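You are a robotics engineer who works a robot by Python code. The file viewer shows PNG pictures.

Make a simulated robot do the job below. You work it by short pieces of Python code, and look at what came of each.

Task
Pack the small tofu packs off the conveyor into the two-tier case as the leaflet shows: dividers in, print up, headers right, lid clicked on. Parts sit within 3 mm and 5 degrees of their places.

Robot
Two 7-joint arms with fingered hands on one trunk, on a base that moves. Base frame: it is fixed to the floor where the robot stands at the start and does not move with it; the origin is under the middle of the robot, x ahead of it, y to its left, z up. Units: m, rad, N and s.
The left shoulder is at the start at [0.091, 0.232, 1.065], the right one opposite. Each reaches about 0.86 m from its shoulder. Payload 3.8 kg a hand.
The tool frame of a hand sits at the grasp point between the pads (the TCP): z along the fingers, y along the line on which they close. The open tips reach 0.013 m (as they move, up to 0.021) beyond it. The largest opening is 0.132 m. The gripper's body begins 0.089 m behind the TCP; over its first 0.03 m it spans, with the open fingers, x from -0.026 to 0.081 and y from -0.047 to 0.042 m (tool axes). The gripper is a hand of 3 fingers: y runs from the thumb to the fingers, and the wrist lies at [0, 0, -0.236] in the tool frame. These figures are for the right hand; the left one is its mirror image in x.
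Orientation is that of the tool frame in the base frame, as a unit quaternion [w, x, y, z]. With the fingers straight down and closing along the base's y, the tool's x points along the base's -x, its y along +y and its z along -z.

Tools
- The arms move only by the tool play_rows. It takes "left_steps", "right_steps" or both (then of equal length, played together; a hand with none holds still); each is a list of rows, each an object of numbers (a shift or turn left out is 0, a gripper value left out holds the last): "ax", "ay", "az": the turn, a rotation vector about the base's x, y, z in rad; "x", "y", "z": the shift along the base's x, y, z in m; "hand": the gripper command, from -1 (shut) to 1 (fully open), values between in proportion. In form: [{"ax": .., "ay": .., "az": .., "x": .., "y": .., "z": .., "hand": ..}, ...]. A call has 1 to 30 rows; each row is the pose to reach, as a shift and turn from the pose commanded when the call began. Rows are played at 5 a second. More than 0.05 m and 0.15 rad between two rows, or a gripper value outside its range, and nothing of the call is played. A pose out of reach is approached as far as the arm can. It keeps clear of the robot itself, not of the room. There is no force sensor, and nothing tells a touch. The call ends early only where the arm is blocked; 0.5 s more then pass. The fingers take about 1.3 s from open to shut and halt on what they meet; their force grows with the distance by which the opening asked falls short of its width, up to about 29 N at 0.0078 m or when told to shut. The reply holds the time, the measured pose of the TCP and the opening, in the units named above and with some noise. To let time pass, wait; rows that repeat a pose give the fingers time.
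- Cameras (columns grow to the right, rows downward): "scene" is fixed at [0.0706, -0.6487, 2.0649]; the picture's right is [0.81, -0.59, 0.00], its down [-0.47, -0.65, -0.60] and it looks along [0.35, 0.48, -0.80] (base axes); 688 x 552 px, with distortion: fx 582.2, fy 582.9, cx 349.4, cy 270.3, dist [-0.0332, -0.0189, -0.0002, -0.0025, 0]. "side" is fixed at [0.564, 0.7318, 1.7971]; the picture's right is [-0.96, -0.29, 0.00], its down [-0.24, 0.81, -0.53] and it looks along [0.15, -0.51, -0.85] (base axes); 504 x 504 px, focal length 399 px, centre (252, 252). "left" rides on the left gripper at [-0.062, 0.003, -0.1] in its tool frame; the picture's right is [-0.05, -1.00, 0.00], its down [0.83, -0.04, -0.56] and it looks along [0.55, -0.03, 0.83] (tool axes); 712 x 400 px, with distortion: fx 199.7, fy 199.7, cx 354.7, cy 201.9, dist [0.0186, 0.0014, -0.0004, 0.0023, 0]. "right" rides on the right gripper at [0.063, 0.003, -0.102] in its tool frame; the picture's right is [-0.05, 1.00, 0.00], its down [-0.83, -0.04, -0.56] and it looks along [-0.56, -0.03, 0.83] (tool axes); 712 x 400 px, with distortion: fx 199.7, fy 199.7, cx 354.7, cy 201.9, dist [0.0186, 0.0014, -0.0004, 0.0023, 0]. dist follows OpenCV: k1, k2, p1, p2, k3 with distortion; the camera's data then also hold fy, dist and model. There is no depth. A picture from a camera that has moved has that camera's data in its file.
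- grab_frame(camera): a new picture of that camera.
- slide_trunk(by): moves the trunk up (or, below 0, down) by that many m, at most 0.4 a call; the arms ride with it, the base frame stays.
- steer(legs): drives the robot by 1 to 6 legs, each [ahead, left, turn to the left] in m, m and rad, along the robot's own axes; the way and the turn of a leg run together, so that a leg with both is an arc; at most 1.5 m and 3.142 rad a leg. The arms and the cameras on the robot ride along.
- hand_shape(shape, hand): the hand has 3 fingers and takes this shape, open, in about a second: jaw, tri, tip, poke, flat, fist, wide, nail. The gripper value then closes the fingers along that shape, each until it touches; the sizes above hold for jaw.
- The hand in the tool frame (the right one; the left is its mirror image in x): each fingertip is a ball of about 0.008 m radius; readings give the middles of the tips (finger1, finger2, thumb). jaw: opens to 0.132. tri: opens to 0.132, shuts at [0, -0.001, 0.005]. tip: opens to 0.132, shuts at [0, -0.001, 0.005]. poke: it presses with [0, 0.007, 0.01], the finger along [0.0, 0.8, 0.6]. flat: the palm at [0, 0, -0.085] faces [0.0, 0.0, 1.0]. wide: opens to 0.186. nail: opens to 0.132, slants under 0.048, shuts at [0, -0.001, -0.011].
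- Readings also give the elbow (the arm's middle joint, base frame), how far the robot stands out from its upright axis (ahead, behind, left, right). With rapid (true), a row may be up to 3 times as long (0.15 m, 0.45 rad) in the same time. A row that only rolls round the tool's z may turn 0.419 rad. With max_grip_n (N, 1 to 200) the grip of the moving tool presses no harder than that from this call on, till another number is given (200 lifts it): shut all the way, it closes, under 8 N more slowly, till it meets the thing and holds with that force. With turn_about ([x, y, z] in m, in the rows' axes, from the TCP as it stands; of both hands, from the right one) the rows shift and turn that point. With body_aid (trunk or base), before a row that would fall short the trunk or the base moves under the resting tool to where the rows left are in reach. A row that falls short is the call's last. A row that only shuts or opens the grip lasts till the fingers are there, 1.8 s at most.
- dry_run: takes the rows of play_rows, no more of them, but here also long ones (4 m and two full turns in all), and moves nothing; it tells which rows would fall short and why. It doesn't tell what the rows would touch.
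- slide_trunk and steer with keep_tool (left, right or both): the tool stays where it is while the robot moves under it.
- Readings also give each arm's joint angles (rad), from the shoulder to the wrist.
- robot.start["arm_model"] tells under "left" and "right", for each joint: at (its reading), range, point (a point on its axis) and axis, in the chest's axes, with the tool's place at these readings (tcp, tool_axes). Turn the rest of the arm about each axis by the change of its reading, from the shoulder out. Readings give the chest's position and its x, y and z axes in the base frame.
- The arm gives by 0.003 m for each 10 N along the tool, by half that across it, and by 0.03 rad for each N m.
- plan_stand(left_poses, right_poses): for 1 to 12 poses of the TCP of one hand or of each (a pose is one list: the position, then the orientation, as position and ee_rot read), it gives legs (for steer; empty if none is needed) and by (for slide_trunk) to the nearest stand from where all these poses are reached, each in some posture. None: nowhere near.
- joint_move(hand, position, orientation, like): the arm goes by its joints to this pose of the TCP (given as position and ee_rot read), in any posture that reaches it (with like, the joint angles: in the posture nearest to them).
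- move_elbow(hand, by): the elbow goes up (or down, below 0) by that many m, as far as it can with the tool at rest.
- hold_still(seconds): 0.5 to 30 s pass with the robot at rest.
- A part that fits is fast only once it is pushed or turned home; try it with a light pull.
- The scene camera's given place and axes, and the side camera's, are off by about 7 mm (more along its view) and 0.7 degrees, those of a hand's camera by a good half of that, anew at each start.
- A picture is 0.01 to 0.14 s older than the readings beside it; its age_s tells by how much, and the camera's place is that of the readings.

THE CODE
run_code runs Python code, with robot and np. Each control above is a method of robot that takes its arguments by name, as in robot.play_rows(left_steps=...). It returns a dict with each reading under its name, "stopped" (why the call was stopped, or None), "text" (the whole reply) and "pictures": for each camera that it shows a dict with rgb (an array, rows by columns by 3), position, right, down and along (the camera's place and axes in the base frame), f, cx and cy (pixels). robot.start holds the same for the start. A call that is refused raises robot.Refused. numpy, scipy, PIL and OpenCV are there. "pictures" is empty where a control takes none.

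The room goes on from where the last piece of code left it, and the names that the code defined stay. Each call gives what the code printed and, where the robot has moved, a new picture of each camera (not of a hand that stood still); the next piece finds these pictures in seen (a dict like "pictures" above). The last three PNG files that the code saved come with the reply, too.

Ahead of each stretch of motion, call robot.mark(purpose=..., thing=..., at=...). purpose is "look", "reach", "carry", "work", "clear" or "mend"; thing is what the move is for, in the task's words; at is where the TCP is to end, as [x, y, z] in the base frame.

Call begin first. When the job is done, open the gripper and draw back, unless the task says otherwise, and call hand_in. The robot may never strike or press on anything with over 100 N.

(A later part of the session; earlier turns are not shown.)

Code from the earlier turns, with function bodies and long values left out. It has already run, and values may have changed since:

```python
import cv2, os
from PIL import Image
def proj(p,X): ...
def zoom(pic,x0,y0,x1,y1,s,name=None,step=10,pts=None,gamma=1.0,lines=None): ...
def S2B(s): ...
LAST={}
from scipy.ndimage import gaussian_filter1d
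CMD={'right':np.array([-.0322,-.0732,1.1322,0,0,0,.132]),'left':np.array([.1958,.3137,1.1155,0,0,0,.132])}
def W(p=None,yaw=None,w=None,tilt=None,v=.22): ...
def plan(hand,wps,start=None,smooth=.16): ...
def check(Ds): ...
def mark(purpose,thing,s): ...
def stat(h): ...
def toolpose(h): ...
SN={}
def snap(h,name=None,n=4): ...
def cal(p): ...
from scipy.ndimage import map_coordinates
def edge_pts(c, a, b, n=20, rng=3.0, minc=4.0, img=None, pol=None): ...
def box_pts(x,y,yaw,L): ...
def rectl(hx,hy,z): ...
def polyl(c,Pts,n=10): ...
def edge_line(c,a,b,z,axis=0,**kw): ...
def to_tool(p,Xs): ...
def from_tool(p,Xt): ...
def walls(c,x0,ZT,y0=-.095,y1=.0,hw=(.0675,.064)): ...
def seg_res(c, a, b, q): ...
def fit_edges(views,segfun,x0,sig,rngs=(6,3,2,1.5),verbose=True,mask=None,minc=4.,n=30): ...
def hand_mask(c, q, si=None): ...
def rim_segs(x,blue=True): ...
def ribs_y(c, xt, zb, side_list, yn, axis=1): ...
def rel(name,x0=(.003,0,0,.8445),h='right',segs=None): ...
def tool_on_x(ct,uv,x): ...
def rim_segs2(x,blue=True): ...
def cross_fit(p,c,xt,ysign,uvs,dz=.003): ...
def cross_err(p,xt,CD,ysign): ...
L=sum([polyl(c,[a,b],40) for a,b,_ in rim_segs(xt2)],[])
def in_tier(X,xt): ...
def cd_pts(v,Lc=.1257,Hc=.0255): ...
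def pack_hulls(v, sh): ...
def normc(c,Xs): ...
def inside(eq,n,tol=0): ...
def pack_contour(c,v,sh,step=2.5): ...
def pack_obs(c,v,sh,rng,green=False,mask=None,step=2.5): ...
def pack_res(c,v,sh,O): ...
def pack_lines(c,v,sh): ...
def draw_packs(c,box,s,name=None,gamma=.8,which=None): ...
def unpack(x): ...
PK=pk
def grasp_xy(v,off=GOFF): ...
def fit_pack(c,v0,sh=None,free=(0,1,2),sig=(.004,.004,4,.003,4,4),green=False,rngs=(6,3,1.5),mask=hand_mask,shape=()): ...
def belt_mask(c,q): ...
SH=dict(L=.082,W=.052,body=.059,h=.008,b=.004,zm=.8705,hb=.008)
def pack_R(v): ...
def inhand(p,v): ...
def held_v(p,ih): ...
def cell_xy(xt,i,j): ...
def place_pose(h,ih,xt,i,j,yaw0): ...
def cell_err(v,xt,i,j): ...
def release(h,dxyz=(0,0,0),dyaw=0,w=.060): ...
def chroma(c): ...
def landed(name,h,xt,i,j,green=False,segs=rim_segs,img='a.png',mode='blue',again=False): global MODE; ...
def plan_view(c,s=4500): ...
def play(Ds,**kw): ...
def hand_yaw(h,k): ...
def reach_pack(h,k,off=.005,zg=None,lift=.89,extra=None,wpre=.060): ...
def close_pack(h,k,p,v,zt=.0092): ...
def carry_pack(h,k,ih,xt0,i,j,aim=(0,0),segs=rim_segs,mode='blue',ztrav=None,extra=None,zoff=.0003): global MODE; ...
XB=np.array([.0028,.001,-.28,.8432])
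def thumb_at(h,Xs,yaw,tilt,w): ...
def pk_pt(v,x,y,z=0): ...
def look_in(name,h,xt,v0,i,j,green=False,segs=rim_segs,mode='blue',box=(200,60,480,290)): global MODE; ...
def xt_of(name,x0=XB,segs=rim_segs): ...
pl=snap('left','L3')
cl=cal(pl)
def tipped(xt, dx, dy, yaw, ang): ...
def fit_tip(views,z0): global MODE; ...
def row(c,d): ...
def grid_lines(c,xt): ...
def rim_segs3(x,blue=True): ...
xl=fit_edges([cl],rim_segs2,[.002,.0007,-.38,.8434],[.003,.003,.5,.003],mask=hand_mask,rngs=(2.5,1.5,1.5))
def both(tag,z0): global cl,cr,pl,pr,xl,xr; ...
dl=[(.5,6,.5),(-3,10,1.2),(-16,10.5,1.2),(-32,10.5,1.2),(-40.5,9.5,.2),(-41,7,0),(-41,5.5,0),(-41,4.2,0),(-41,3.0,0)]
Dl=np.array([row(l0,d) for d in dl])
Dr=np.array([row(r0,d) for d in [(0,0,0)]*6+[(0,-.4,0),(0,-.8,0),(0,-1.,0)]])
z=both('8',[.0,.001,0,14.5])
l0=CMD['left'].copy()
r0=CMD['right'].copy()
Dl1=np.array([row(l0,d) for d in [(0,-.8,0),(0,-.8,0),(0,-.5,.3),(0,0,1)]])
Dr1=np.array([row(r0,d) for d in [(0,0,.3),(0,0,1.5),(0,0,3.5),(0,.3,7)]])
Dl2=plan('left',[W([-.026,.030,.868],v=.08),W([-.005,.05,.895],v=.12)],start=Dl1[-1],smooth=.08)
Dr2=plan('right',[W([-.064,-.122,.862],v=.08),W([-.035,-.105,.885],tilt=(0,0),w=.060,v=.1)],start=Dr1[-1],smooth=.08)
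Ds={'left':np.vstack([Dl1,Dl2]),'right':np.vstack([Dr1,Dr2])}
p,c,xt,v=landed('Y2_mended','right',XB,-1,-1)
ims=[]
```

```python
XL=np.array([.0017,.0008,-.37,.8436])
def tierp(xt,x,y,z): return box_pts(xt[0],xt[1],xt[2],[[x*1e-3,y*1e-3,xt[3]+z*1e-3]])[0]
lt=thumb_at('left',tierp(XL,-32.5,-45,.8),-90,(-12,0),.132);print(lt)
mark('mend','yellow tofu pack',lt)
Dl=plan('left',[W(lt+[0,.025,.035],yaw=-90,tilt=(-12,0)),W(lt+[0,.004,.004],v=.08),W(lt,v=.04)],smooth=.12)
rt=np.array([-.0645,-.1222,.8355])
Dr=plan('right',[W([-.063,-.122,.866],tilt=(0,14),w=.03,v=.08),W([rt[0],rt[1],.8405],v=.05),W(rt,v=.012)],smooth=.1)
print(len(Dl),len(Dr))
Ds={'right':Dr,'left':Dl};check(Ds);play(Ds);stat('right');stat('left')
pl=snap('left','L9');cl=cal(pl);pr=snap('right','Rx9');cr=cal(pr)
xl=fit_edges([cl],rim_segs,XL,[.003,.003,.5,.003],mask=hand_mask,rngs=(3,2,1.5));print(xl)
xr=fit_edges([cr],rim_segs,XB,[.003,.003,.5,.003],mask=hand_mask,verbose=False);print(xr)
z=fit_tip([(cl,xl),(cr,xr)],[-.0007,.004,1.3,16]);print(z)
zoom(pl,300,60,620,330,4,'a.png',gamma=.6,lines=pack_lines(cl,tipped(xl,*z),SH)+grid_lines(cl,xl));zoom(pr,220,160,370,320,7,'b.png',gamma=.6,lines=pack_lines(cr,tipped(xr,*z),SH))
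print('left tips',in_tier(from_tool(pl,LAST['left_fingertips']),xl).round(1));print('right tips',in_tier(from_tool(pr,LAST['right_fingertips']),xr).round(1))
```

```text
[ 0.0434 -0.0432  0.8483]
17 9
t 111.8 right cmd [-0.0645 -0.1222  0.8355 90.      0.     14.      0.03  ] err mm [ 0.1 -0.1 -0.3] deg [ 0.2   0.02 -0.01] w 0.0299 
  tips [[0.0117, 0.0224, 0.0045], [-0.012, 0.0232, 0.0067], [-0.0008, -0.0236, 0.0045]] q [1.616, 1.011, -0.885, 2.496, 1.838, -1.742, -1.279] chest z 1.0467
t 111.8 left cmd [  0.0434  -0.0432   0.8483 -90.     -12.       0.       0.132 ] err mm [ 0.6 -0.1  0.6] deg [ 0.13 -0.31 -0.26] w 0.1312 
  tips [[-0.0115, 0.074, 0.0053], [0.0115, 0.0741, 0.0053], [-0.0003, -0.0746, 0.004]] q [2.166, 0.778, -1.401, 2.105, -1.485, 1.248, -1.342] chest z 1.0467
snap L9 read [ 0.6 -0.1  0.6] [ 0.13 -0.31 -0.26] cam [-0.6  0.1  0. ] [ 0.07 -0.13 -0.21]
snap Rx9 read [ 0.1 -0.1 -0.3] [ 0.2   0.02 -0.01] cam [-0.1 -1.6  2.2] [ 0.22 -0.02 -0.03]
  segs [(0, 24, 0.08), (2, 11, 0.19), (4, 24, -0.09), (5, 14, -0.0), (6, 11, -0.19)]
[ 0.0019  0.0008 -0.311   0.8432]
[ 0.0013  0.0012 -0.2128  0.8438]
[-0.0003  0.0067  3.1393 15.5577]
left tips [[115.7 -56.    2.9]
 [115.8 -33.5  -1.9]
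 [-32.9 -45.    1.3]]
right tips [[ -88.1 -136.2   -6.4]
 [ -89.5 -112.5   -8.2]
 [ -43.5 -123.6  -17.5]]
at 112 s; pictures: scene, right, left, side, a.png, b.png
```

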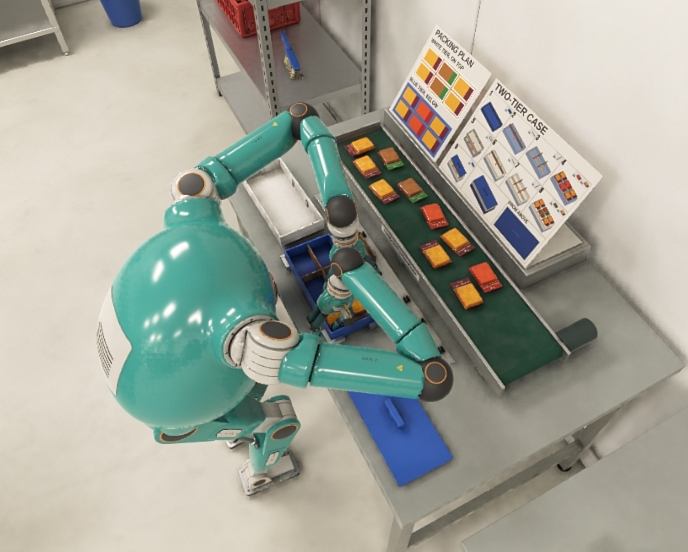

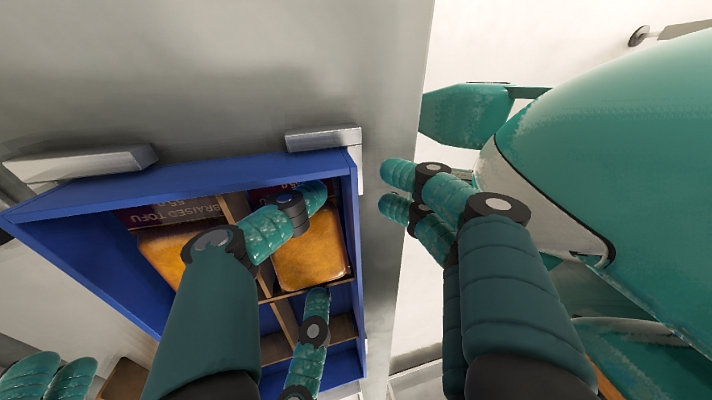

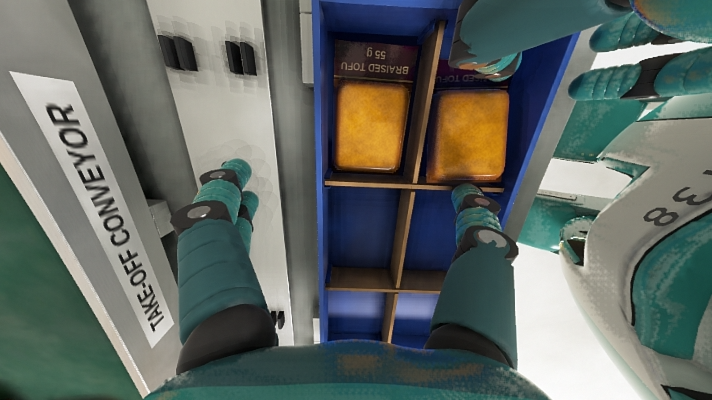

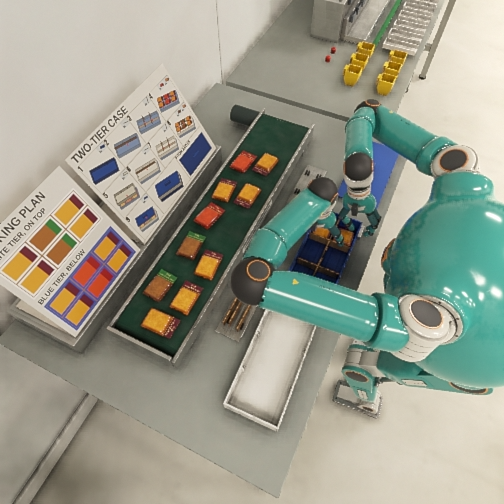

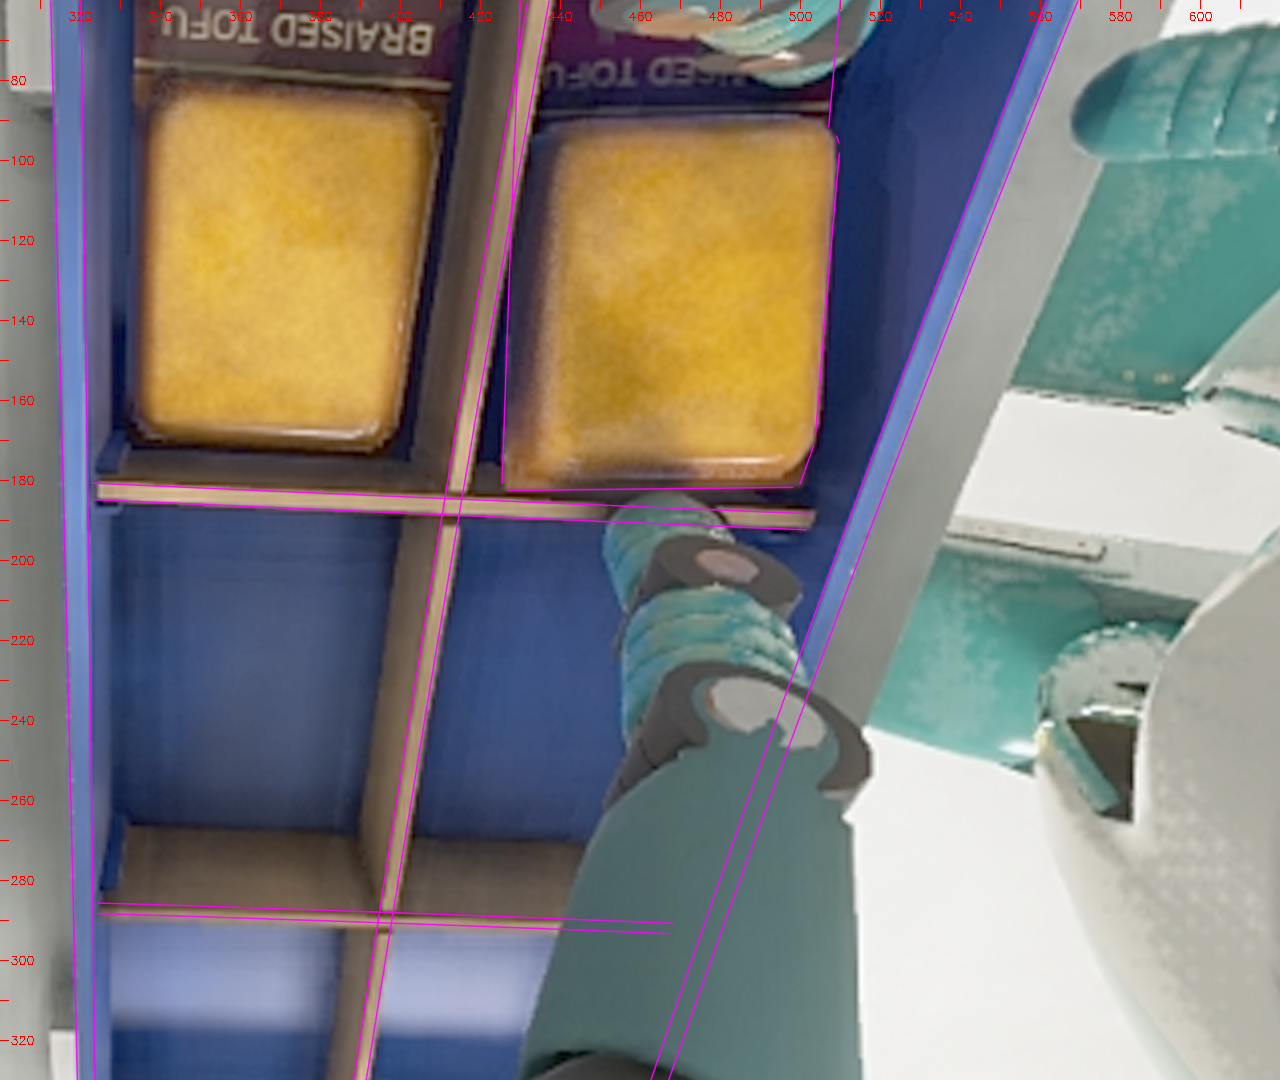

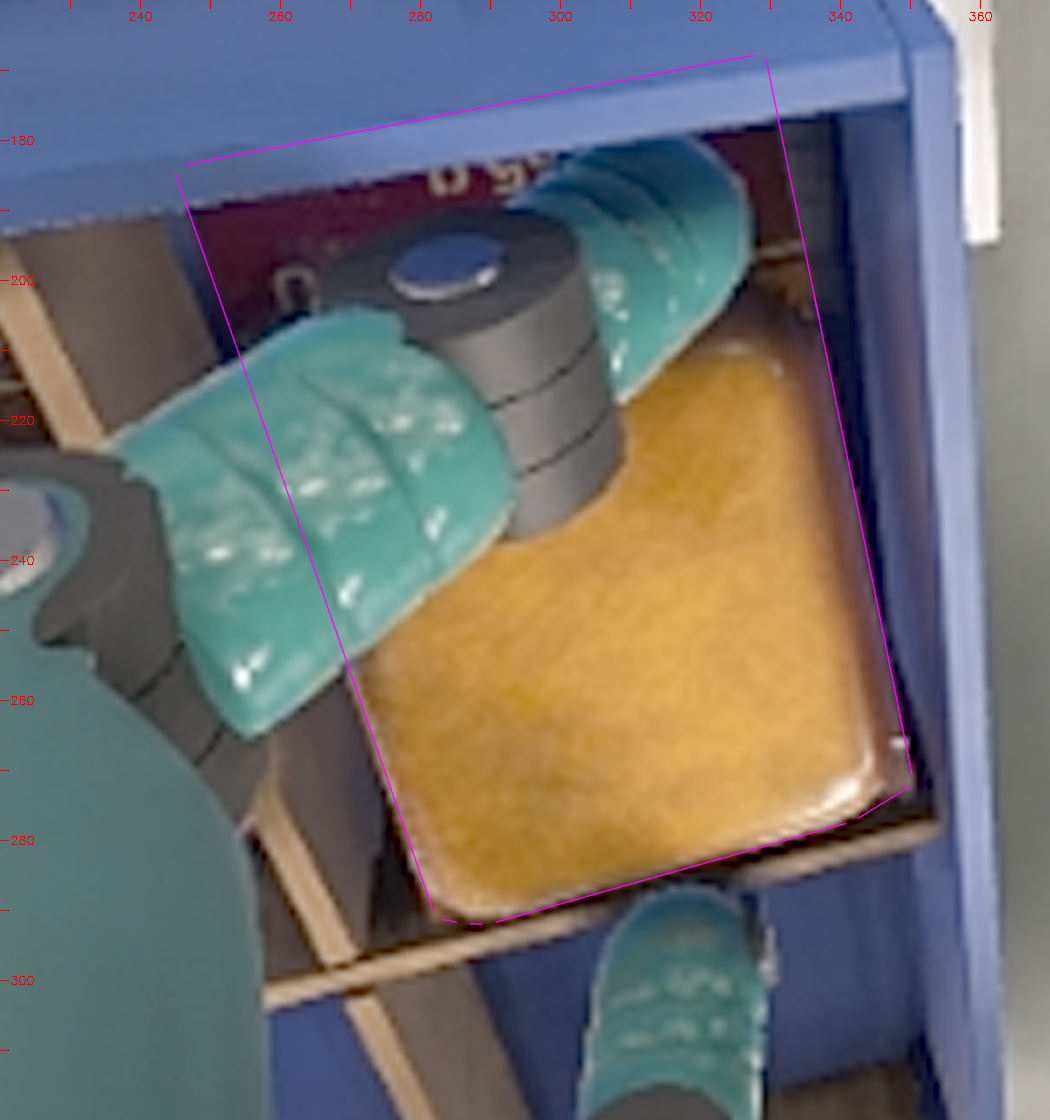

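```python
l0=CMD['left'].copy();r0=CMD['right'].copy()
Dl=np.array([row(l0,d) for d in [(0,-2.5,-.7),(0,-4.5,-.7),(.3,-5.8,-.6),(.6,-7.2,-.5),(1,-8.6,-.4)]])
Dr=np.array([row(r0,d) for d in [(0,0,0),(0,0,.1),(0,-1,.2),(0,-2,.2),(0,-3,.2)]])
mark('mend','yellow tofu pack',Dl[-1,:3])
play({'left':Dl,'right':Dr});stat('right');stat('left')
def both(tag,z0s):
    global pl,cl,pr,cr,xl,xr
    pl=snap('left','L'+tag);cl=cal(pl);pr=snap('right','Rx'+tag);cr=cal(pr)
    xl=fit_edges([cl],rim_segs,XL,[.003,.003,.5,.003],mask=hand_mask,rngs=(3,2,1.5),verbose=False);print(xl)
    xr=fit_edges([cr],rim_segs,XB,[.003,.003,.5,.003],mask=hand_mask,verbose=False);print(xr)
    for z0 in z0s: z=fit_tip([(cl,xl),(cr,xr)],z0);print('pack',z)
    zoom(pl,400,20,560,220,5,'a.png',gamma=.6,lines=pack_lines(cl,tipped(xl,*z),SH)+grid_lines(cl,xl));zoom(pr,220,160,370,320,6,'b.png',gamma=.6,lines=pack_lines(cr,tipped(xr,*z),SH))
    print('left tips',in_tier(from_tool(pl,LAST['left_fingertips']),xl).round(1)[2]);print('right tips',in_tier(from_tool(pr,LAST['right_fingertips']),xr).round(1)[2]);return z
z=both('10',[[0,.0055,2.5,12],[0,.003,2.5,15]])
```

```text
t 113.2 right cmd [-0.0645 -0.1252  0.8357 90.      0.     14.      0.03  ] err mm [2.  0.  1.5] deg [ 0.13 -0.06 -0.  ] w 0.0292 
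  tips [[0.0117, 0.0224, 0.0045], [-0.012, 0.0232, 0.0067], [-0.0008, -0.0236, 0.0045]] q [1.614, 1.021, -0.878, 2.498, 1.841, -1.744, -1.288] chest z 1.0467
t 113.2 left cmd [  0.0444  -0.0518   0.8479 -90.     -12.       0.       0.132 ] err mm [-1.   0.1 -0.6] deg [ 0.1   0.17 -0.32] w 0.1313 
  tips [[-0.0115, 0.074, 0.0053], [0.0115, 0.0741, 0.0053], [-0.0004, -0.0761, 0.0041]] q [2.168, 0.75, -1.401, 2.079, -1.482, 1.251, -1.344] chest z 1.0467
snap L10 read [-1.   0.1 -0.6] [ 0.1   0.17 -0.32] cam [-1.9  0.2 -0.8] [ 0.14  0.21 -0.26]
snap Rx10 read [2.  0.  1.5] [ 0.13 -0.06 -0.  ] cam [2.4 0.4 2. ] [ 0.17 -0.12 -0.11]
[ 0.0016  0.0008 -0.216   0.8427]
[ 0.0028  0.0015 -0.2404  0.844 ]
pack [ 0.0001  0.0024  2.1243 14.7011]
pack [ 0.0001  0.0024  2.1224 14.708 ]
left tips [-34.6 -53.4   0.8]
right tips [ -42.7 -125.9  -16.6]
at 113 s; pictures: scene, left, side, a.png, b.png
```

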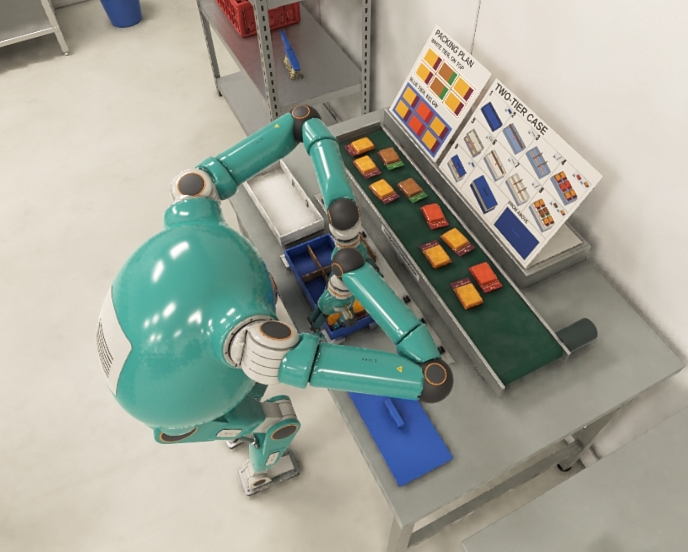

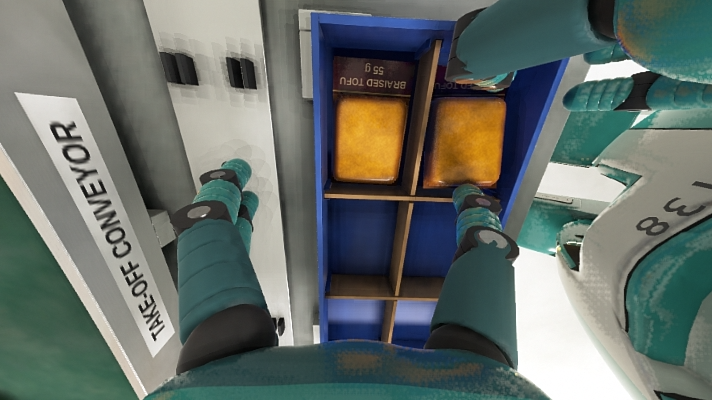

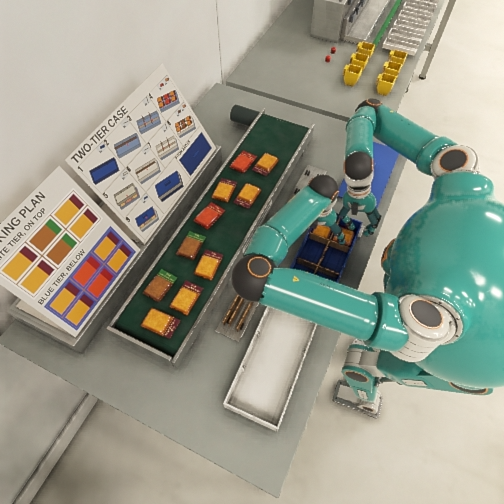

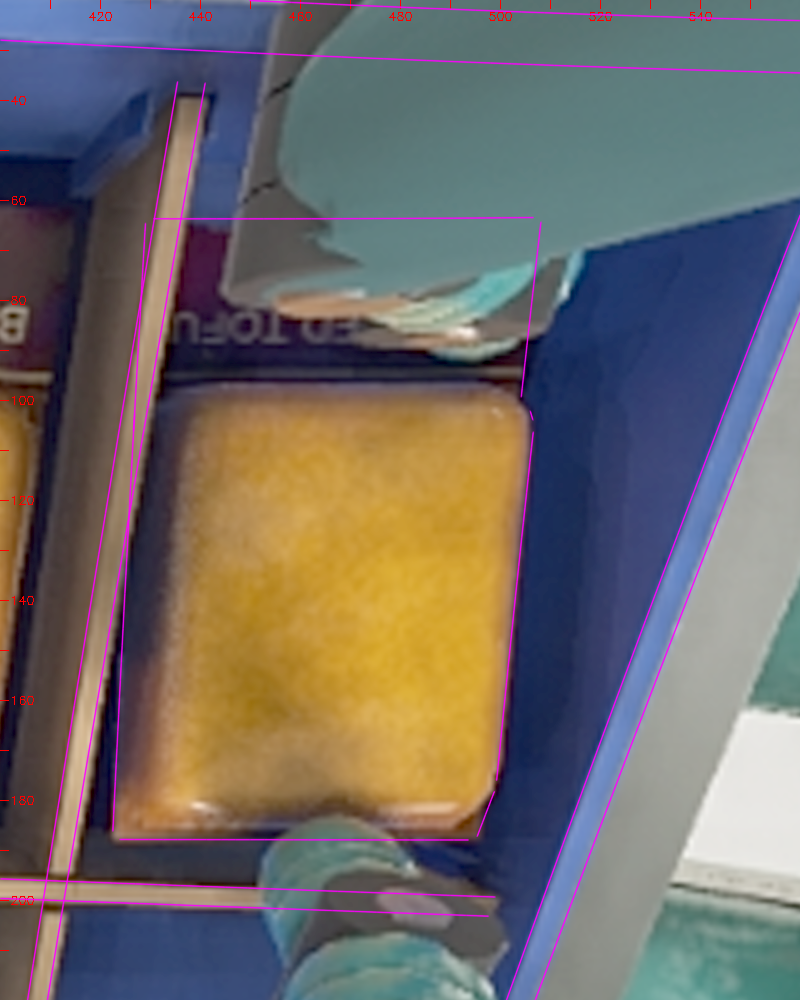

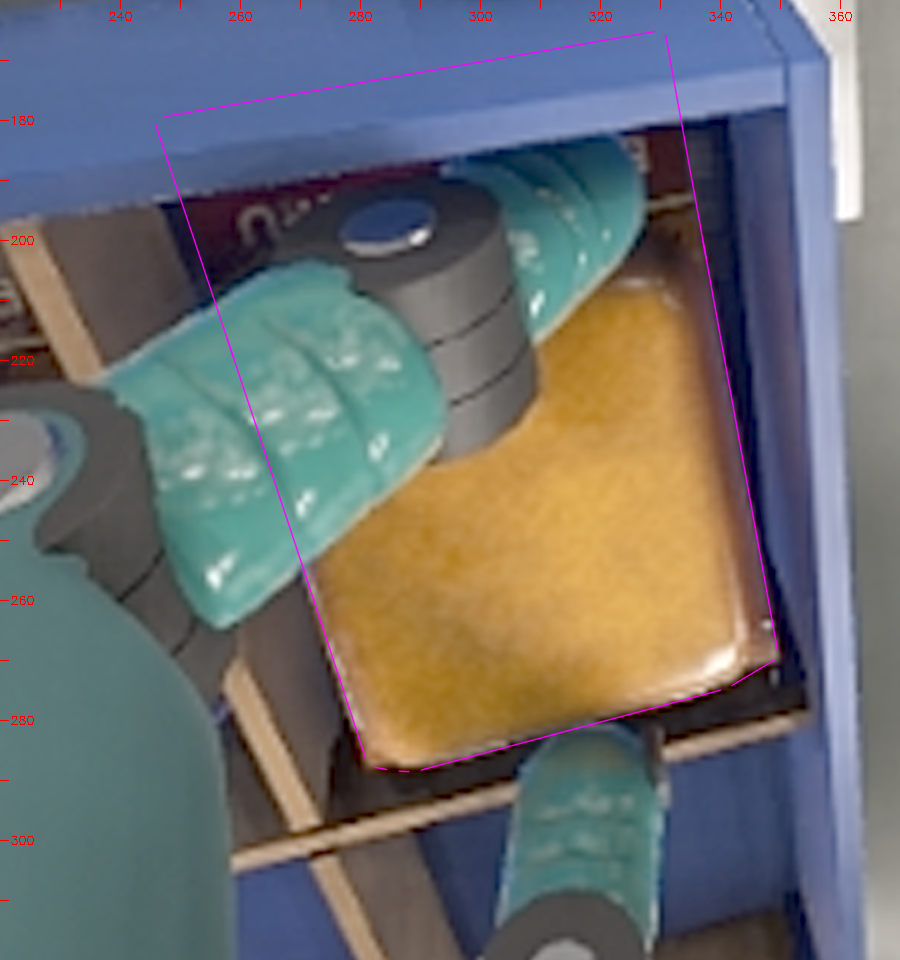

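```python
l0=CMD['left'].copy();r0=CMD['right'].copy()
Dl1=np.array([row(l0,d) for d in [(.3,-1.2,0),(.6,-2.4,.1),(.6,-2.4,.1),(.6,-2.4,.1),(.6,-2.2,.1),(.6,-1,.6),(.6,1,3)]])
Dr1=np.array([row(r0,d) for d in [(0,-.9,0),(0,-1.7,0),(0,-1.7,.2),(0,-1.7,1.5),(0,-1.7,3.2),(0,-1.7,5.5),(0,-1.2,10)]])
mark('mend','yellow tofu pack',Dl1[1,:3])
play({'left':Dl1,'right':Dr1});stat('right');stat('left')
def line_y(c,xt,i,j,z=-.025,xr=(-20,20),yr=8,col='yellow'):
    # place of the header's line, as an offset of the pack along the tier and as a yaw
    xs=np.arange(xr[0],xr[1]+.1,2.);ys=np.arange(-yr,yr+.01,.1);Xg,Yg=np.meshgrid(xs,ys,indexing='ij')
    P=box_pts(xt[0],xt[1],xt[2],np.c_[(Xg.ravel()+i*32.5)*1e-3,(Yg.ravel()+j*95-21.7)*1e-3,np.full(Xg.size,xt[3]+z)])
    uv=proj(c,S2B(P));g=map_coordinates(c['rgb'][...,1].astype(float),[uv[:,1],uv[:,0]],order=3).reshape(Xg.shape)
    return xs,ys,g
p,c,xt=rel('Y2_flat',XL,h='left');MODE='blue'
for i in(-1,1):
    xy=cell_xy(xt,i,-1);v,n,e=fit_pack(c,[xy[0],xy[1]+.001,xt[2],xt[3]-.025],free=range(3),rngs=(3,2,1.5));print(n,e);cell_err(v,xt,i,-1)
    if i<0:L=pack_lines(c,v,SH)
    else:L+=pack_lines(c,v,SH)
MODE='belt'
zoom(p,300,10,560,220,4.5,'a.png',gamma=.6,lines=L+grid_lines(c,xt));
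```

```text
t 115.2 right cmd [-0.0645 -0.1264  0.8457 90.      0.     14.      0.03  ] err mm [ 1.9 -1.5  0.9] deg [ 0.1   0.11 -0.09] w 0.03 
  tips [[0.0117, 0.0224, 0.0045], [-0.012, 0.0232, 0.0067], [-0.0008, -0.0236, 0.0045]] q [1.632, 1.03, -0.859, 2.496, 1.88, -1.749, -1.285] chest z 1.0466
t 115.2 left cmd [  0.045   -0.0508   0.8509 -90.     -12.       0.       0.132 ] err mm [-0.4 -0.  -0.7] deg [-0.05  0.03  0.02] w 0.1313 
  tips [[-0.0115, 0.074, 0.0053], [0.0115, 0.0741, 0.0053], [0.0004, -0.0748, 0.0048]] q [2.171, 0.757, -1.396, 2.082, -1.48, 1.255, -1.339] chest z 1.0466
snap Y2_flat read [-0.4 -0.  -0.7] [-0.05  0.03  0.02] cam [-1.2  1.7  0.2] [0.13 0.01 0.06]
   rim [ 0.0014  0.0017 -0.2631  0.8434]  TCP above rim mm 7.25
92 0.2099176870926991
   pack offset mm x 2.0 y -2.0, seam z -25.0, yaw 0.0 []
94 0.10109358464643128
   pack offset mm x 0.2 y 0.7, seam z -25.0, yaw -0.9 []
at 115 s; pictures: scene, right, left, side, a.png
```

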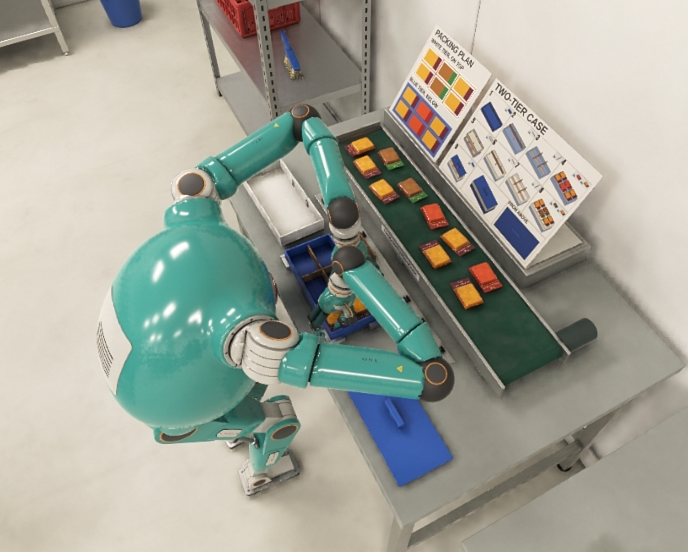

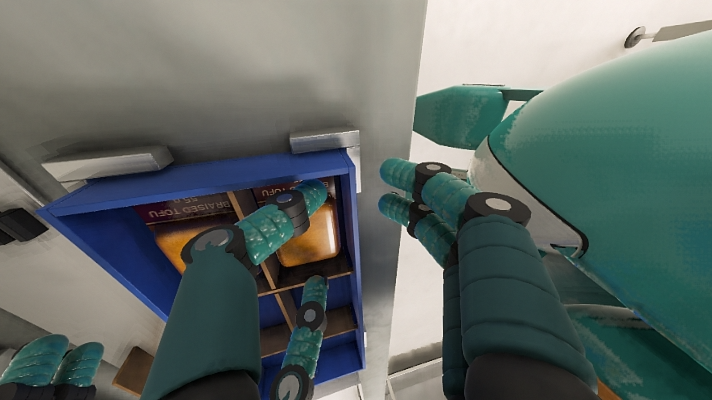

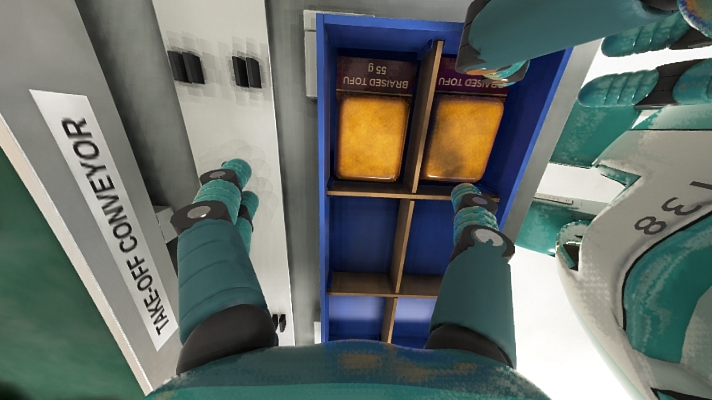

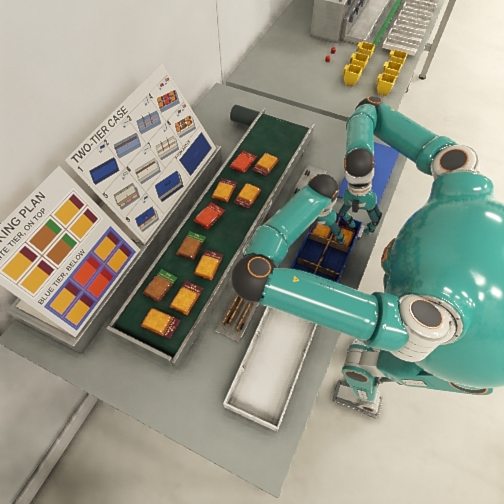

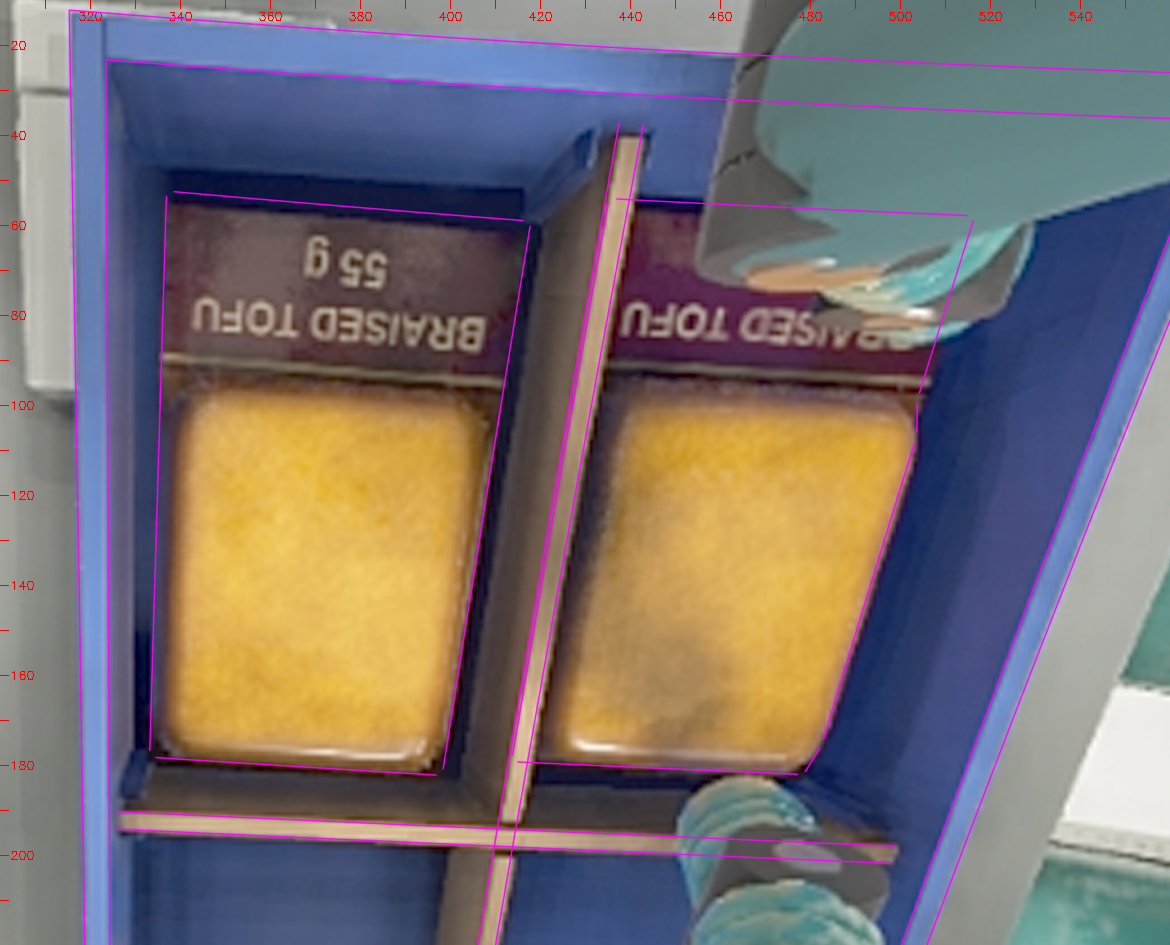

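```python
def topview(p,c,xt,cells,name='a.png',z=-.025,res=.125,gam=.55):
    ims=[]
    for i,j in cells:
        xs=np.arange(34,-34,-res);ys=np.arange(-49,49,res);Xg,Yg=np.meshgrid(xs,ys)
        P=box_pts(xt[0],xt[1],xt[2],np.c_[(Xg.ravel()+i*32.5)*1e-3,(Yg.ravel()+j*95)*1e-3,np.full(Xg.size,xt[3]+z)])
        uv=proj(c,S2B(P)).reshape(Xg.shape+(2,)).astype(np.float32)
        im=cv2.remap(p['rgb'],uv[...,0],uv[...,1],cv2.INTER_CUBIC);im=np.ascontiguousarray((255*(im/255.)**gam).astype(np.uint8))
        f=lambda x,y:(int(round((34-x)/res)),int(round((y+49)/res)))
        for sx in(-1,1):
            for y in(-41,-21.7,41):
                cv2.line(im,f(sx*26,y),f(sx*31,y),(0,255,0),1);cv2.line(im,f(sx*26,y-3),f(sx*26,y+3),(0,255,0),1)
        for y in(-41,-21.7,41):cv2.line(im,f(-2,y),f(2,y),(0,255,0),1)
        ims.append(im)
    Image.fromarray(np.hstack(ims)).save(name)
def hline(c,xt,i,j,z=-.025,xr=(-20,20),yr=6,ch=1,verbose=True):
    xs=np.arange(xr[0],xr[1]+.1,1.);ys=np.arange(-yr,yr+.01,.1);Xg,Yg=np.meshgrid(xs,ys,indexing='ij')
    P=box_pts(xt[0],xt[1],xt[2],np.c_[(Xg.ravel()+i*32.5)*1e-3,(Yg.ravel()+j*95-21.7)*1e-3,np.full(Xg.size,xt[3]+z)])
    uv=proj(c,S2B(P));g=map_coordinates(c['rgb'][...,ch].astype(float),[uv[:,1],uv[:,0]],order=3).reshape(Xg.shape)
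    r=-gaussian_filter1d(g,5,axis=1,order=2);best=None
    for a in np.arange(-6,6.01,.2):
        sh=np.tan(np.radians(a))*xs/.1
        s=np.median([np.interp(np.arange(len(ys))+sh[k],np.arange(len(ys)),r[k],0,0) for k in range(len(xs))],0)
        k=s.argmax()
        if best is None or s[k]>best[0]:best=(s[k],ys[k],a)
    if verbose:print('   header line: y %.1f yaw %.1f (score %.2f)'%(best[1],best[2],best[0]))
    return best
hline(c,xt,1,-1,yr=4);hline(c,xt,-1,-1,yr=4)
topview(p,c,xt,[(1,-1),(-1,-1)])
```

```text
header line: y -2.6 yaw -0.6 (score 0.68)
   header line: y -1.0 yaw -1.0 (score 0.59)
at 115 s; pictures: a.png
```

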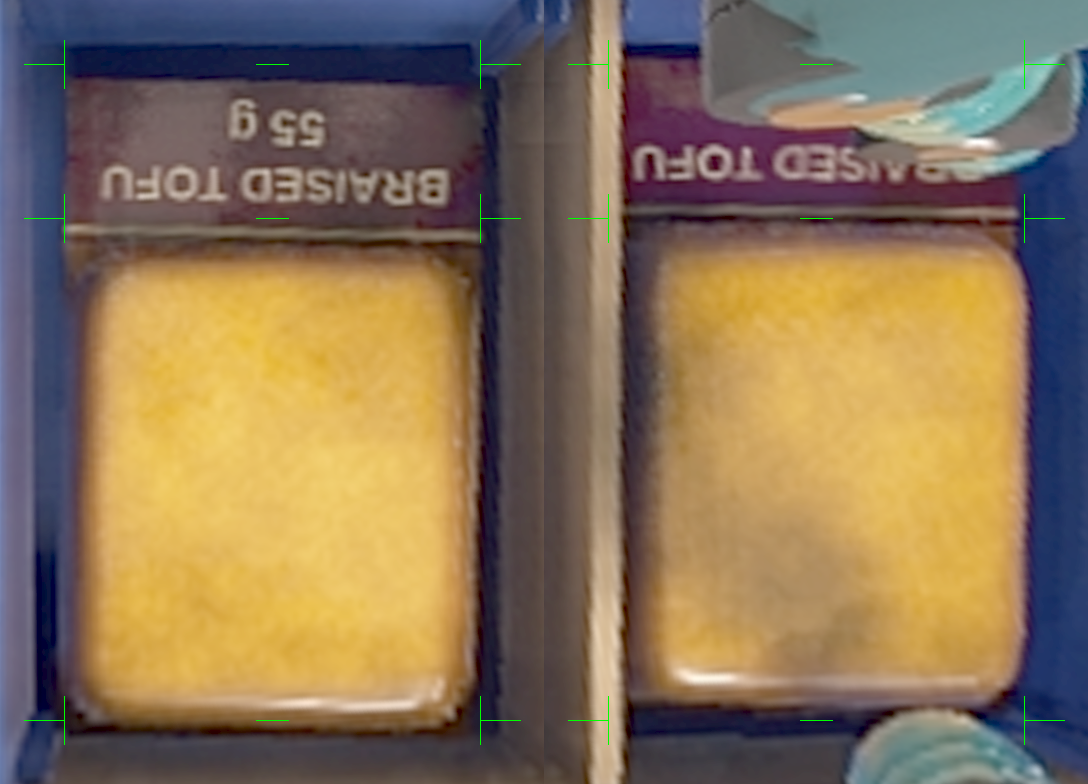

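```python
print(list(SN.keys()))
for k,i in(('Y1',1),('Y2',-1)):
    for nm in [n for n in SN if n.startswith(k)]:
        p_=SN[nm];print(nm,p_['cmd'],p_['read'][p_['hand']+'_gripper_width'],p_['read'][p_['hand']+'_fingertips'])
for k,i in(('Y1',1),('Y2',-1)):
    p_=SN[k+'_held'];c_=cal(p_);MODE='belt'
    v,n,e=fit_pack(c_,np.r_[PK[k][:3],.8712,0,0],mask=belt_mask,free=range(6),sig=(.004,.004,3,.002,3,3));ih_=inhand(p_,v);print(k,ih_[0]*1000,v)
    if k+'_over' in SN:
        p_=SN[k+'_over'];c_=cal(p_);x_=xt_of(k+'_over');MODE='blue'
        v,n,e=fit_pack(c_,held_v(p_,ih_),free=range(6),sig=(.002,.002,2,.002,3,3),rngs=(4,2,1.5));MODE='belt';cell_err(v,x_,i,-1);print(inhand(p_,v)[0]*1000)
```

```text
['r2', 'r3', 'r4', 'r5', 'r6', 'r7', 'r8', 'r9', 'r10', 'r11', 'r12', 'r13', 'r14', 'r15', 'r16', 'r17', 'r18', 'r19', 'r20', 'r21', 'r22', 'r23', 'r24', 'r25', 'r26', 'r27', 'r28', 'r29', 'r30', 'r31', 'r32', 'r33', 'r34', 'Y2_pre', 'Y2_held', 'Y2_over', 'Y2_in', 'Y2_m1', 'Y2_m2', 'Y2_m3', 'L1', 'L2', 'R2x', 'L3', 'R3x', 'L4', 'Rx4', 'L5', 'Rx5', 'L6', 'Rx6', 'L7', 'Rx7', 'L8', 'Rx8', 'Y2_mended', 'L9', 'Rx9', 'L10', 'Rx10', 'Y2_flat']
Y2_pre [ 0.3429 -0.3455  0.882  80.7902  0.      0.      0.06  ] 0.0582 [[0.0118, 0.0371, 0.0057], [-0.0124, 0.0374, 0.0054], [-0.0001, -0.0387, 0.0039]]
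Y2_held [ 0.3417 -0.3453  0.879  80.7902  0.      0.      0.03  ] 0.0464 [[0.0123, 0.0309, 0.005], [-0.0127, 0.032, 0.0046], [-0.0006, -0.0322, 0.004]]
Y2_over [-0.0312 -0.0893  0.8563 89.424   0.      0.      0.03  ] 0.0461 [[0.0123, 0.0309, 0.005], [-0.0125, 0.0311, 0.005], [-0.0006, -0.0322, 0.004]]
Y2_in [-0.0312 -0.0893  0.8563 89.424   0.      0.      0.068 ] 0.0673 [[0.0128, 0.042, 0.0054], [-0.0114, 0.0422, 0.0046], [0.0001, -0.0429, 0.0044]]
Y2_m1 [-0.0662 -0.128   0.8363 90.      0.     14.      0.03  ] 0.0304 [[0.0117, 0.0235, 0.0063], [-0.0124, 0.0237, 0.0046], [0.0001, -0.022, 0.0028]]
Y2_m2 [-0.0662 -0.123   0.8389 90.      0.     14.      0.03  ] 0.0295 [[0.0117, 0.0235, 0.0063], [-0.0124, 0.0237, 0.0046], [0.0012, -0.0244, 0.0034]]
Y2_m3 [-0.0682 -0.1158  0.8385 90.      0.     14.      0.03  ] 0.0297 [[0.0117, 0.0235, 0.0063], [-0.0124, 0.0237, 0.0046], [0.0012, -0.0244, 0.0034]]
Y2_mended [-0.035 -0.105  0.885 90.     0.     0.     0.06 ] 0.0591 [[0.0122, 0.038, 0.0059], [-0.0113, 0.0385, 0.0051], [0.0003, -0.0386, 0.0042]]
Y2_flat [  0.045   -0.0508   0.8509 -90.     -12.       0.       0.132 ] 0.1313 [[-0.0115, 0.074, 0.0053], [0.0115, 0.0741, 0.0053], [0.0004, -0.0748, 0.0048]]
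Traceback (most recent call last):
  File "code100", line 6, in <module>
    p_=SN[k+'_held'];c_=cal(p_);MODE='belt'
       ~~^^^^^^^^^^^
KeyError: 'Y1_held'
at 115 s; pictures: none, as the robot has not moved
```

```python
for nm in ['r%d'%k for k in range(24,35)]:
    p_=SN[nm];print(nm,p_['cmd'],p_['read']['right_gripper_width'],p_['read']['right_fingertips'])
k='Y2';p_=SN[k+'_held'];c_=cal(p_);MODE='belt'
v,n,e=fit_pack(c_,np.r_[PK[k][:3],.8712,0,0],mask=belt_mask,free=range(6),sig=(.004,.004,3,.002,3,3));ih_=inhand(p_,v);print(k,ih_[0]*1000,v)
p_=SN[k+'_over'];c_=cal(p_);x_=xt_of(k+'_over');MODE='blue'
v,n,e=fit_pack(c_,held_v(p_,ih_),free=range(6),sig=(.002,.002,2,.002,3,3),rngs=(4,2,1.5));MODE='belt';cell_err(v,x_,-1,-1);print(inhand(p_,v)[0]*1000)
a=zoom(p_,230,30,500,290,2.5,gamma=.7,lines=pack_lines(c_,v,SH));b=zoom(SN['Y2_in'],230,30,500,290,2.5,gamma=.7)
Image.fromarray(np.hstack([a,b])).save('a.png')
```

```text
r24 [-0.0247 -0.0477  0.8565  0.8     7.      0.9     0.    ] 0.0006 [[0.0122, 0.0073, 0.0044], [-0.0123, 0.0072, 0.0037], [-0.0005, -0.0064, 0.0037]]
r25 [-0.0255 -0.0478  0.8265  0.8     7.      0.9     0.    ] 0.0006 [[0.0122, 0.0073, 0.0044], [-0.0123, 0.0072, 0.0037], [-0.0005, -0.0064, 0.0037]]
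r26 [ 0.2674 -0.3042  0.902  93.4     0.      0.      0.062 ] 0.0606 [[0.0116, 0.0374, 0.0049], [-0.0117, 0.0384, 0.0051], [-0.0002, -0.0391, 0.0034]]
r27 [ 0.2669 -0.3049  0.8775 92.6     0.      0.      0.06  ] 0.0606 [[0.0116, 0.0374, 0.0049], [-0.0117, 0.0384, 0.0051], [-0.0002, -0.0391, 0.0034]]
r28 [ 0.2669 -0.3049  0.8775 92.6     0.      0.      0.03  ] 0.0469 [[0.0123, 0.0302, 0.0045], [-0.0126, 0.0307, 0.0047], [0.0002, -0.0323, 0.0046]]
r29 [ 0.0337 -0.0844  0.8577 89.7421  0.      0.      0.03  ] 0.0468 [[0.0123, 0.0302, 0.0045], [-0.0126, 0.0307, 0.0047], [-0.0006, -0.0308, 0.0044]]
r30 [ 0.0337 -0.0842  0.8563 89.7421  0.      0.      0.06  ] 0.0591 [[0.0121, 0.0364, 0.0042], [-0.0125, 0.0386, 0.005], [0.0002, -0.0394, 0.0045]]
r31 [ 0.0317 -0.0832  0.8378 89.7421  0.      0.      0.003 ] 0.0032 [[0.0118, 0.0092, 0.0056], [-0.0114, 0.0085, 0.0049], [0.0004, -0.0109, 0.0039]]
r32 [ 0.0317 -0.0862  0.8378 89.7421  0.      0.      0.003 ] 0.0037 [[0.0118, 0.0092, 0.0056], [-0.0114, 0.0085, 0.0049], [-0.0006, -0.0084, 0.0046]]
r33 [ 0.0317 -0.0892  0.8378 89.7421  0.      0.      0.003 ] 0.0022 [[0.0117, 0.0096, 0.0048], [-0.0118, 0.0106, 0.0063], [0.0004, -0.0102, 0.0039]]
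r34 [ 0.0317 -0.0932  0.8343 89.7421  0.      0.      0.003 ] 0.0045 [[0.0122, 0.0088, 0.005], [-0.012, 0.0103, 0.0052], [0.0003, -0.0097, 0.004]]
Y2 [5.3503 0.4737 7.5873] [ 0.3432 -0.3504 -8.7008  0.8717 -0.6101 -0.9343]
   pack offset mm x 0.5 y -0.5, seam z 6.7, yaw -0.3 [-0.2 -2.3]
[ 5.3343 -0.0133  6.9748]
at 115 s; pictures: a.png
```

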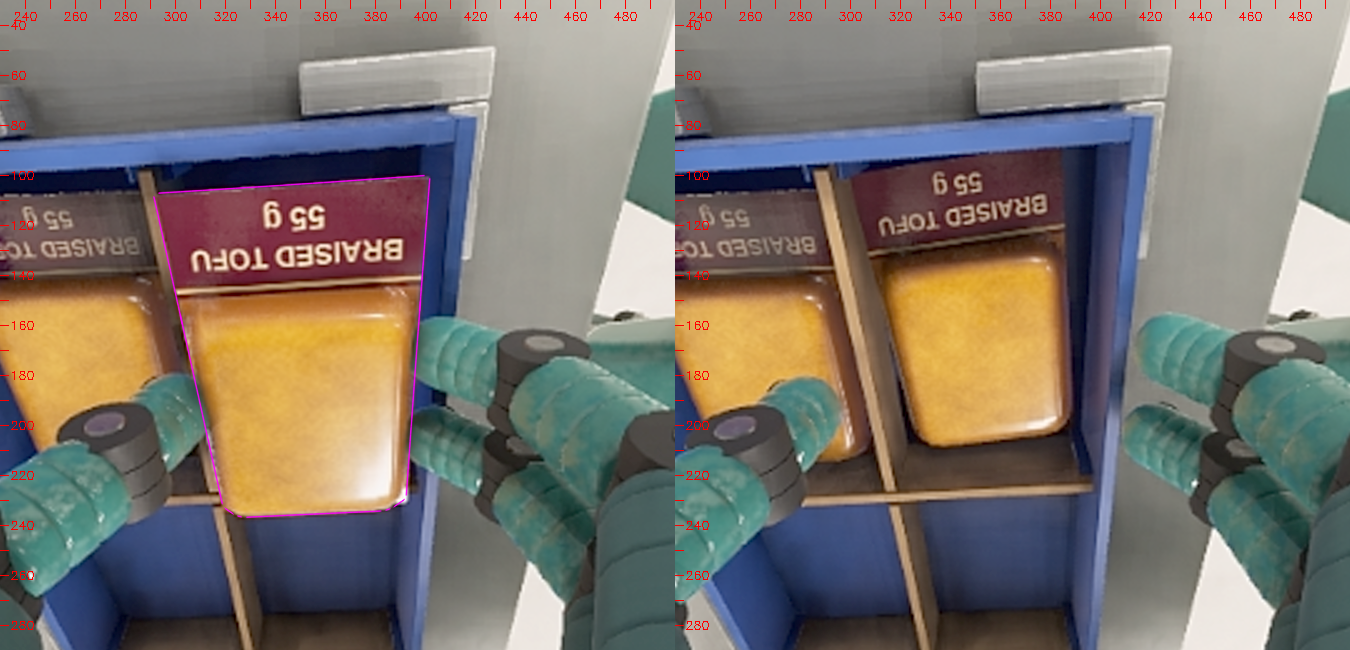

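```python
p_=SN['r28'];c_=cal(p_);MODE='belt'
v,n,e=fit_pack(c_,np.r_[PK['Y1'][:3],.8712,0,0],mask=belt_mask,free=range(6),sig=(.004,.004,3,.002,3,3));ih_=inhand(p_,v);print(ih_[0]*1000,v,n,e)
p_=SN['r29'];c_=cal(p_);x_=xt_of('r29');MODE='blue'
v,n,e=fit_pack(c_,held_v(p_,ih_),free=range(6),sig=(.002,.002,2,.002,3,3),rngs=(4,2,1.5));MODE='belt';cell_err(v,x_,1,-1);print(inhand(p_,v)[0]*1000,n,e)
a=zoom(p_,230,30,500,290,2.5,gamma=.7,lines=pack_lines(c_,v,SH));b=zoom(SN['r30'],230,30,500,290,2.5,gamma=.7)
Image.fromarray(np.hstack([a,b])).save('a.png')
```

```text
[10.1129  0.4572  4.8333] [ 0.2685 -0.3144  2.8531  0.8713 -0.5167 -1.5689] 128 0.08356904262973697
   pack offset mm x 0.3 y -0.5, seam z 10.5, yaw -0.1 [-0.6 -1.8]
[10.1908  0.3501  4.5189] 122 0.09270948865628212
at 115 s; pictures: a.png
```

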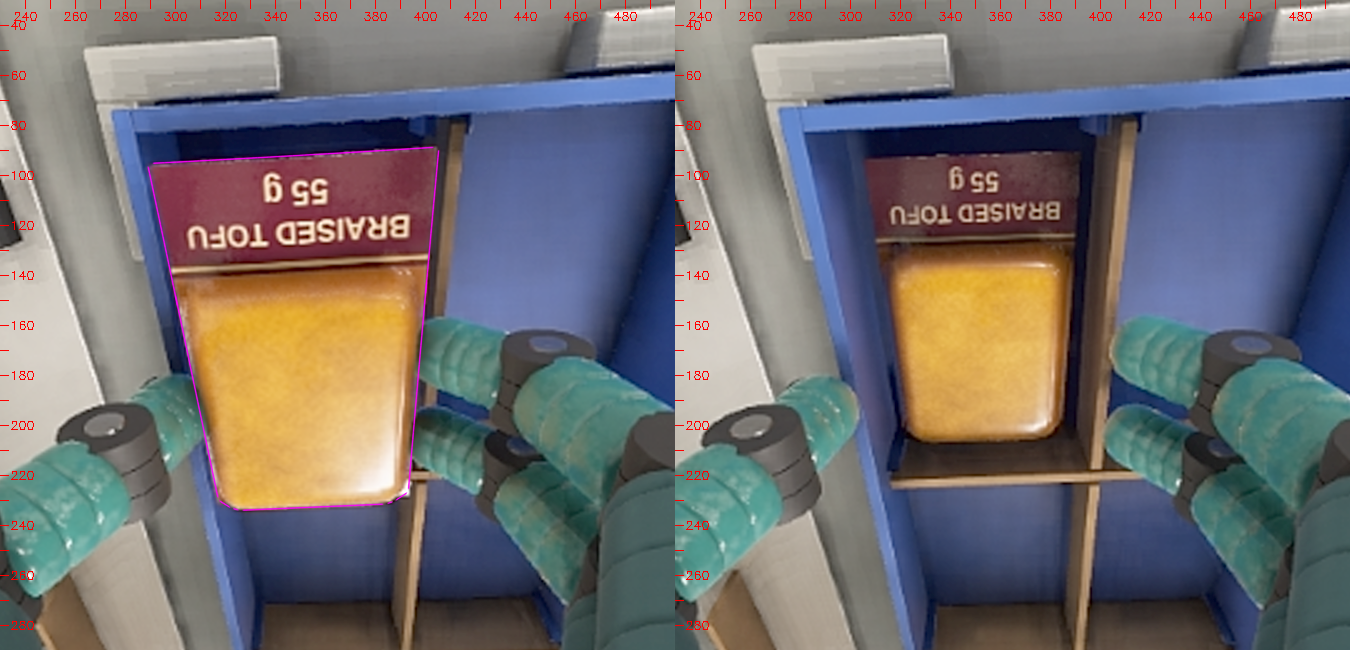

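```python
print([k for k in robot.start]);print(robot.start['text'][:3000])
am=robot.start['arm_model']
for h in('left','right'):
    print(h,[ (j.get('range') if isinstance(j,dict) else j) for j in (am[h]['joints'] if 'joints' in am[h] else am[h])])
```

```text
['stopped', 'text', 't', 'left_position', 'left_ee_rot', 'left_gripper_width', 'left_shape', 'left_fingertips', 'left_joint angles', 'left_elbow', 'right_position', 'right_ee_rot', 'right_gripper_width', 'right_shape', 'right_fingertips', 'right_joint angles', 'right_elbow', 'trunk travel left (down, up)', 'robot x, y, heading', 'stands out', 'chest position', 'chest axes', 'pictures', 'arm_model']
t: 0.0
left_position: [0.5215, 0.3133, 1.1148]
left_ee_rot: [0.0, -0.001, 1.0, 0.0]
left_gripper_width: 0.1321
left_shape: jaw
left_fingertips: [[-0.0125, 0.0745, 0.0048], [0.0115, 0.0741, 0.0053], [-0.0003, -0.0746, 0.004]]
left_joint angles: [2.553, 1.358, -1.464, 1.337, -1.18, 2.011, -0.967]
left_elbow: [0.2912, 0.4432, 1.2164]
right_position: [0.2945, -0.0742, 1.1326]
right_ee_rot: [0.0, 0.0, 1.0, 0.0]
right_gripper_width: 0.1321
right_shape: jaw
right_fingertips: [[0.0115, 0.0743, 0.004], [-0.0118, 0.0735, 0.0047], [-0.0003, -0.0738, 0.0041]]
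right_joint angles: [2.473, 0.922, -0.794, 1.943, 2.349, -2.011, 0.321]
right_elbow: [0.3563, -0.3269, 1.224]
trunk travel left (down, up): [-0.35, 0.132]
robot x, y, heading: [0.0006, 0.0008, 0.002]
stands out: [0.609, 0.28, 0.509, 0.398]
chest position: [0.0461, 0.0007, 1.0495]
chest axes: [[0.874, 0.0, -0.4859], [0.0, 1.0, 0.0], [0.4859, 0.0, 0.874]]
left ['at', 'range', 'point', 'axis', 'slides', 'tcp', 'tool_axes']
right ['at', 'range', 'point', 'axis', 'slides', 'tcp', 'tool_axes']
at 115 s; pictures: none, as the robot has not moved
```

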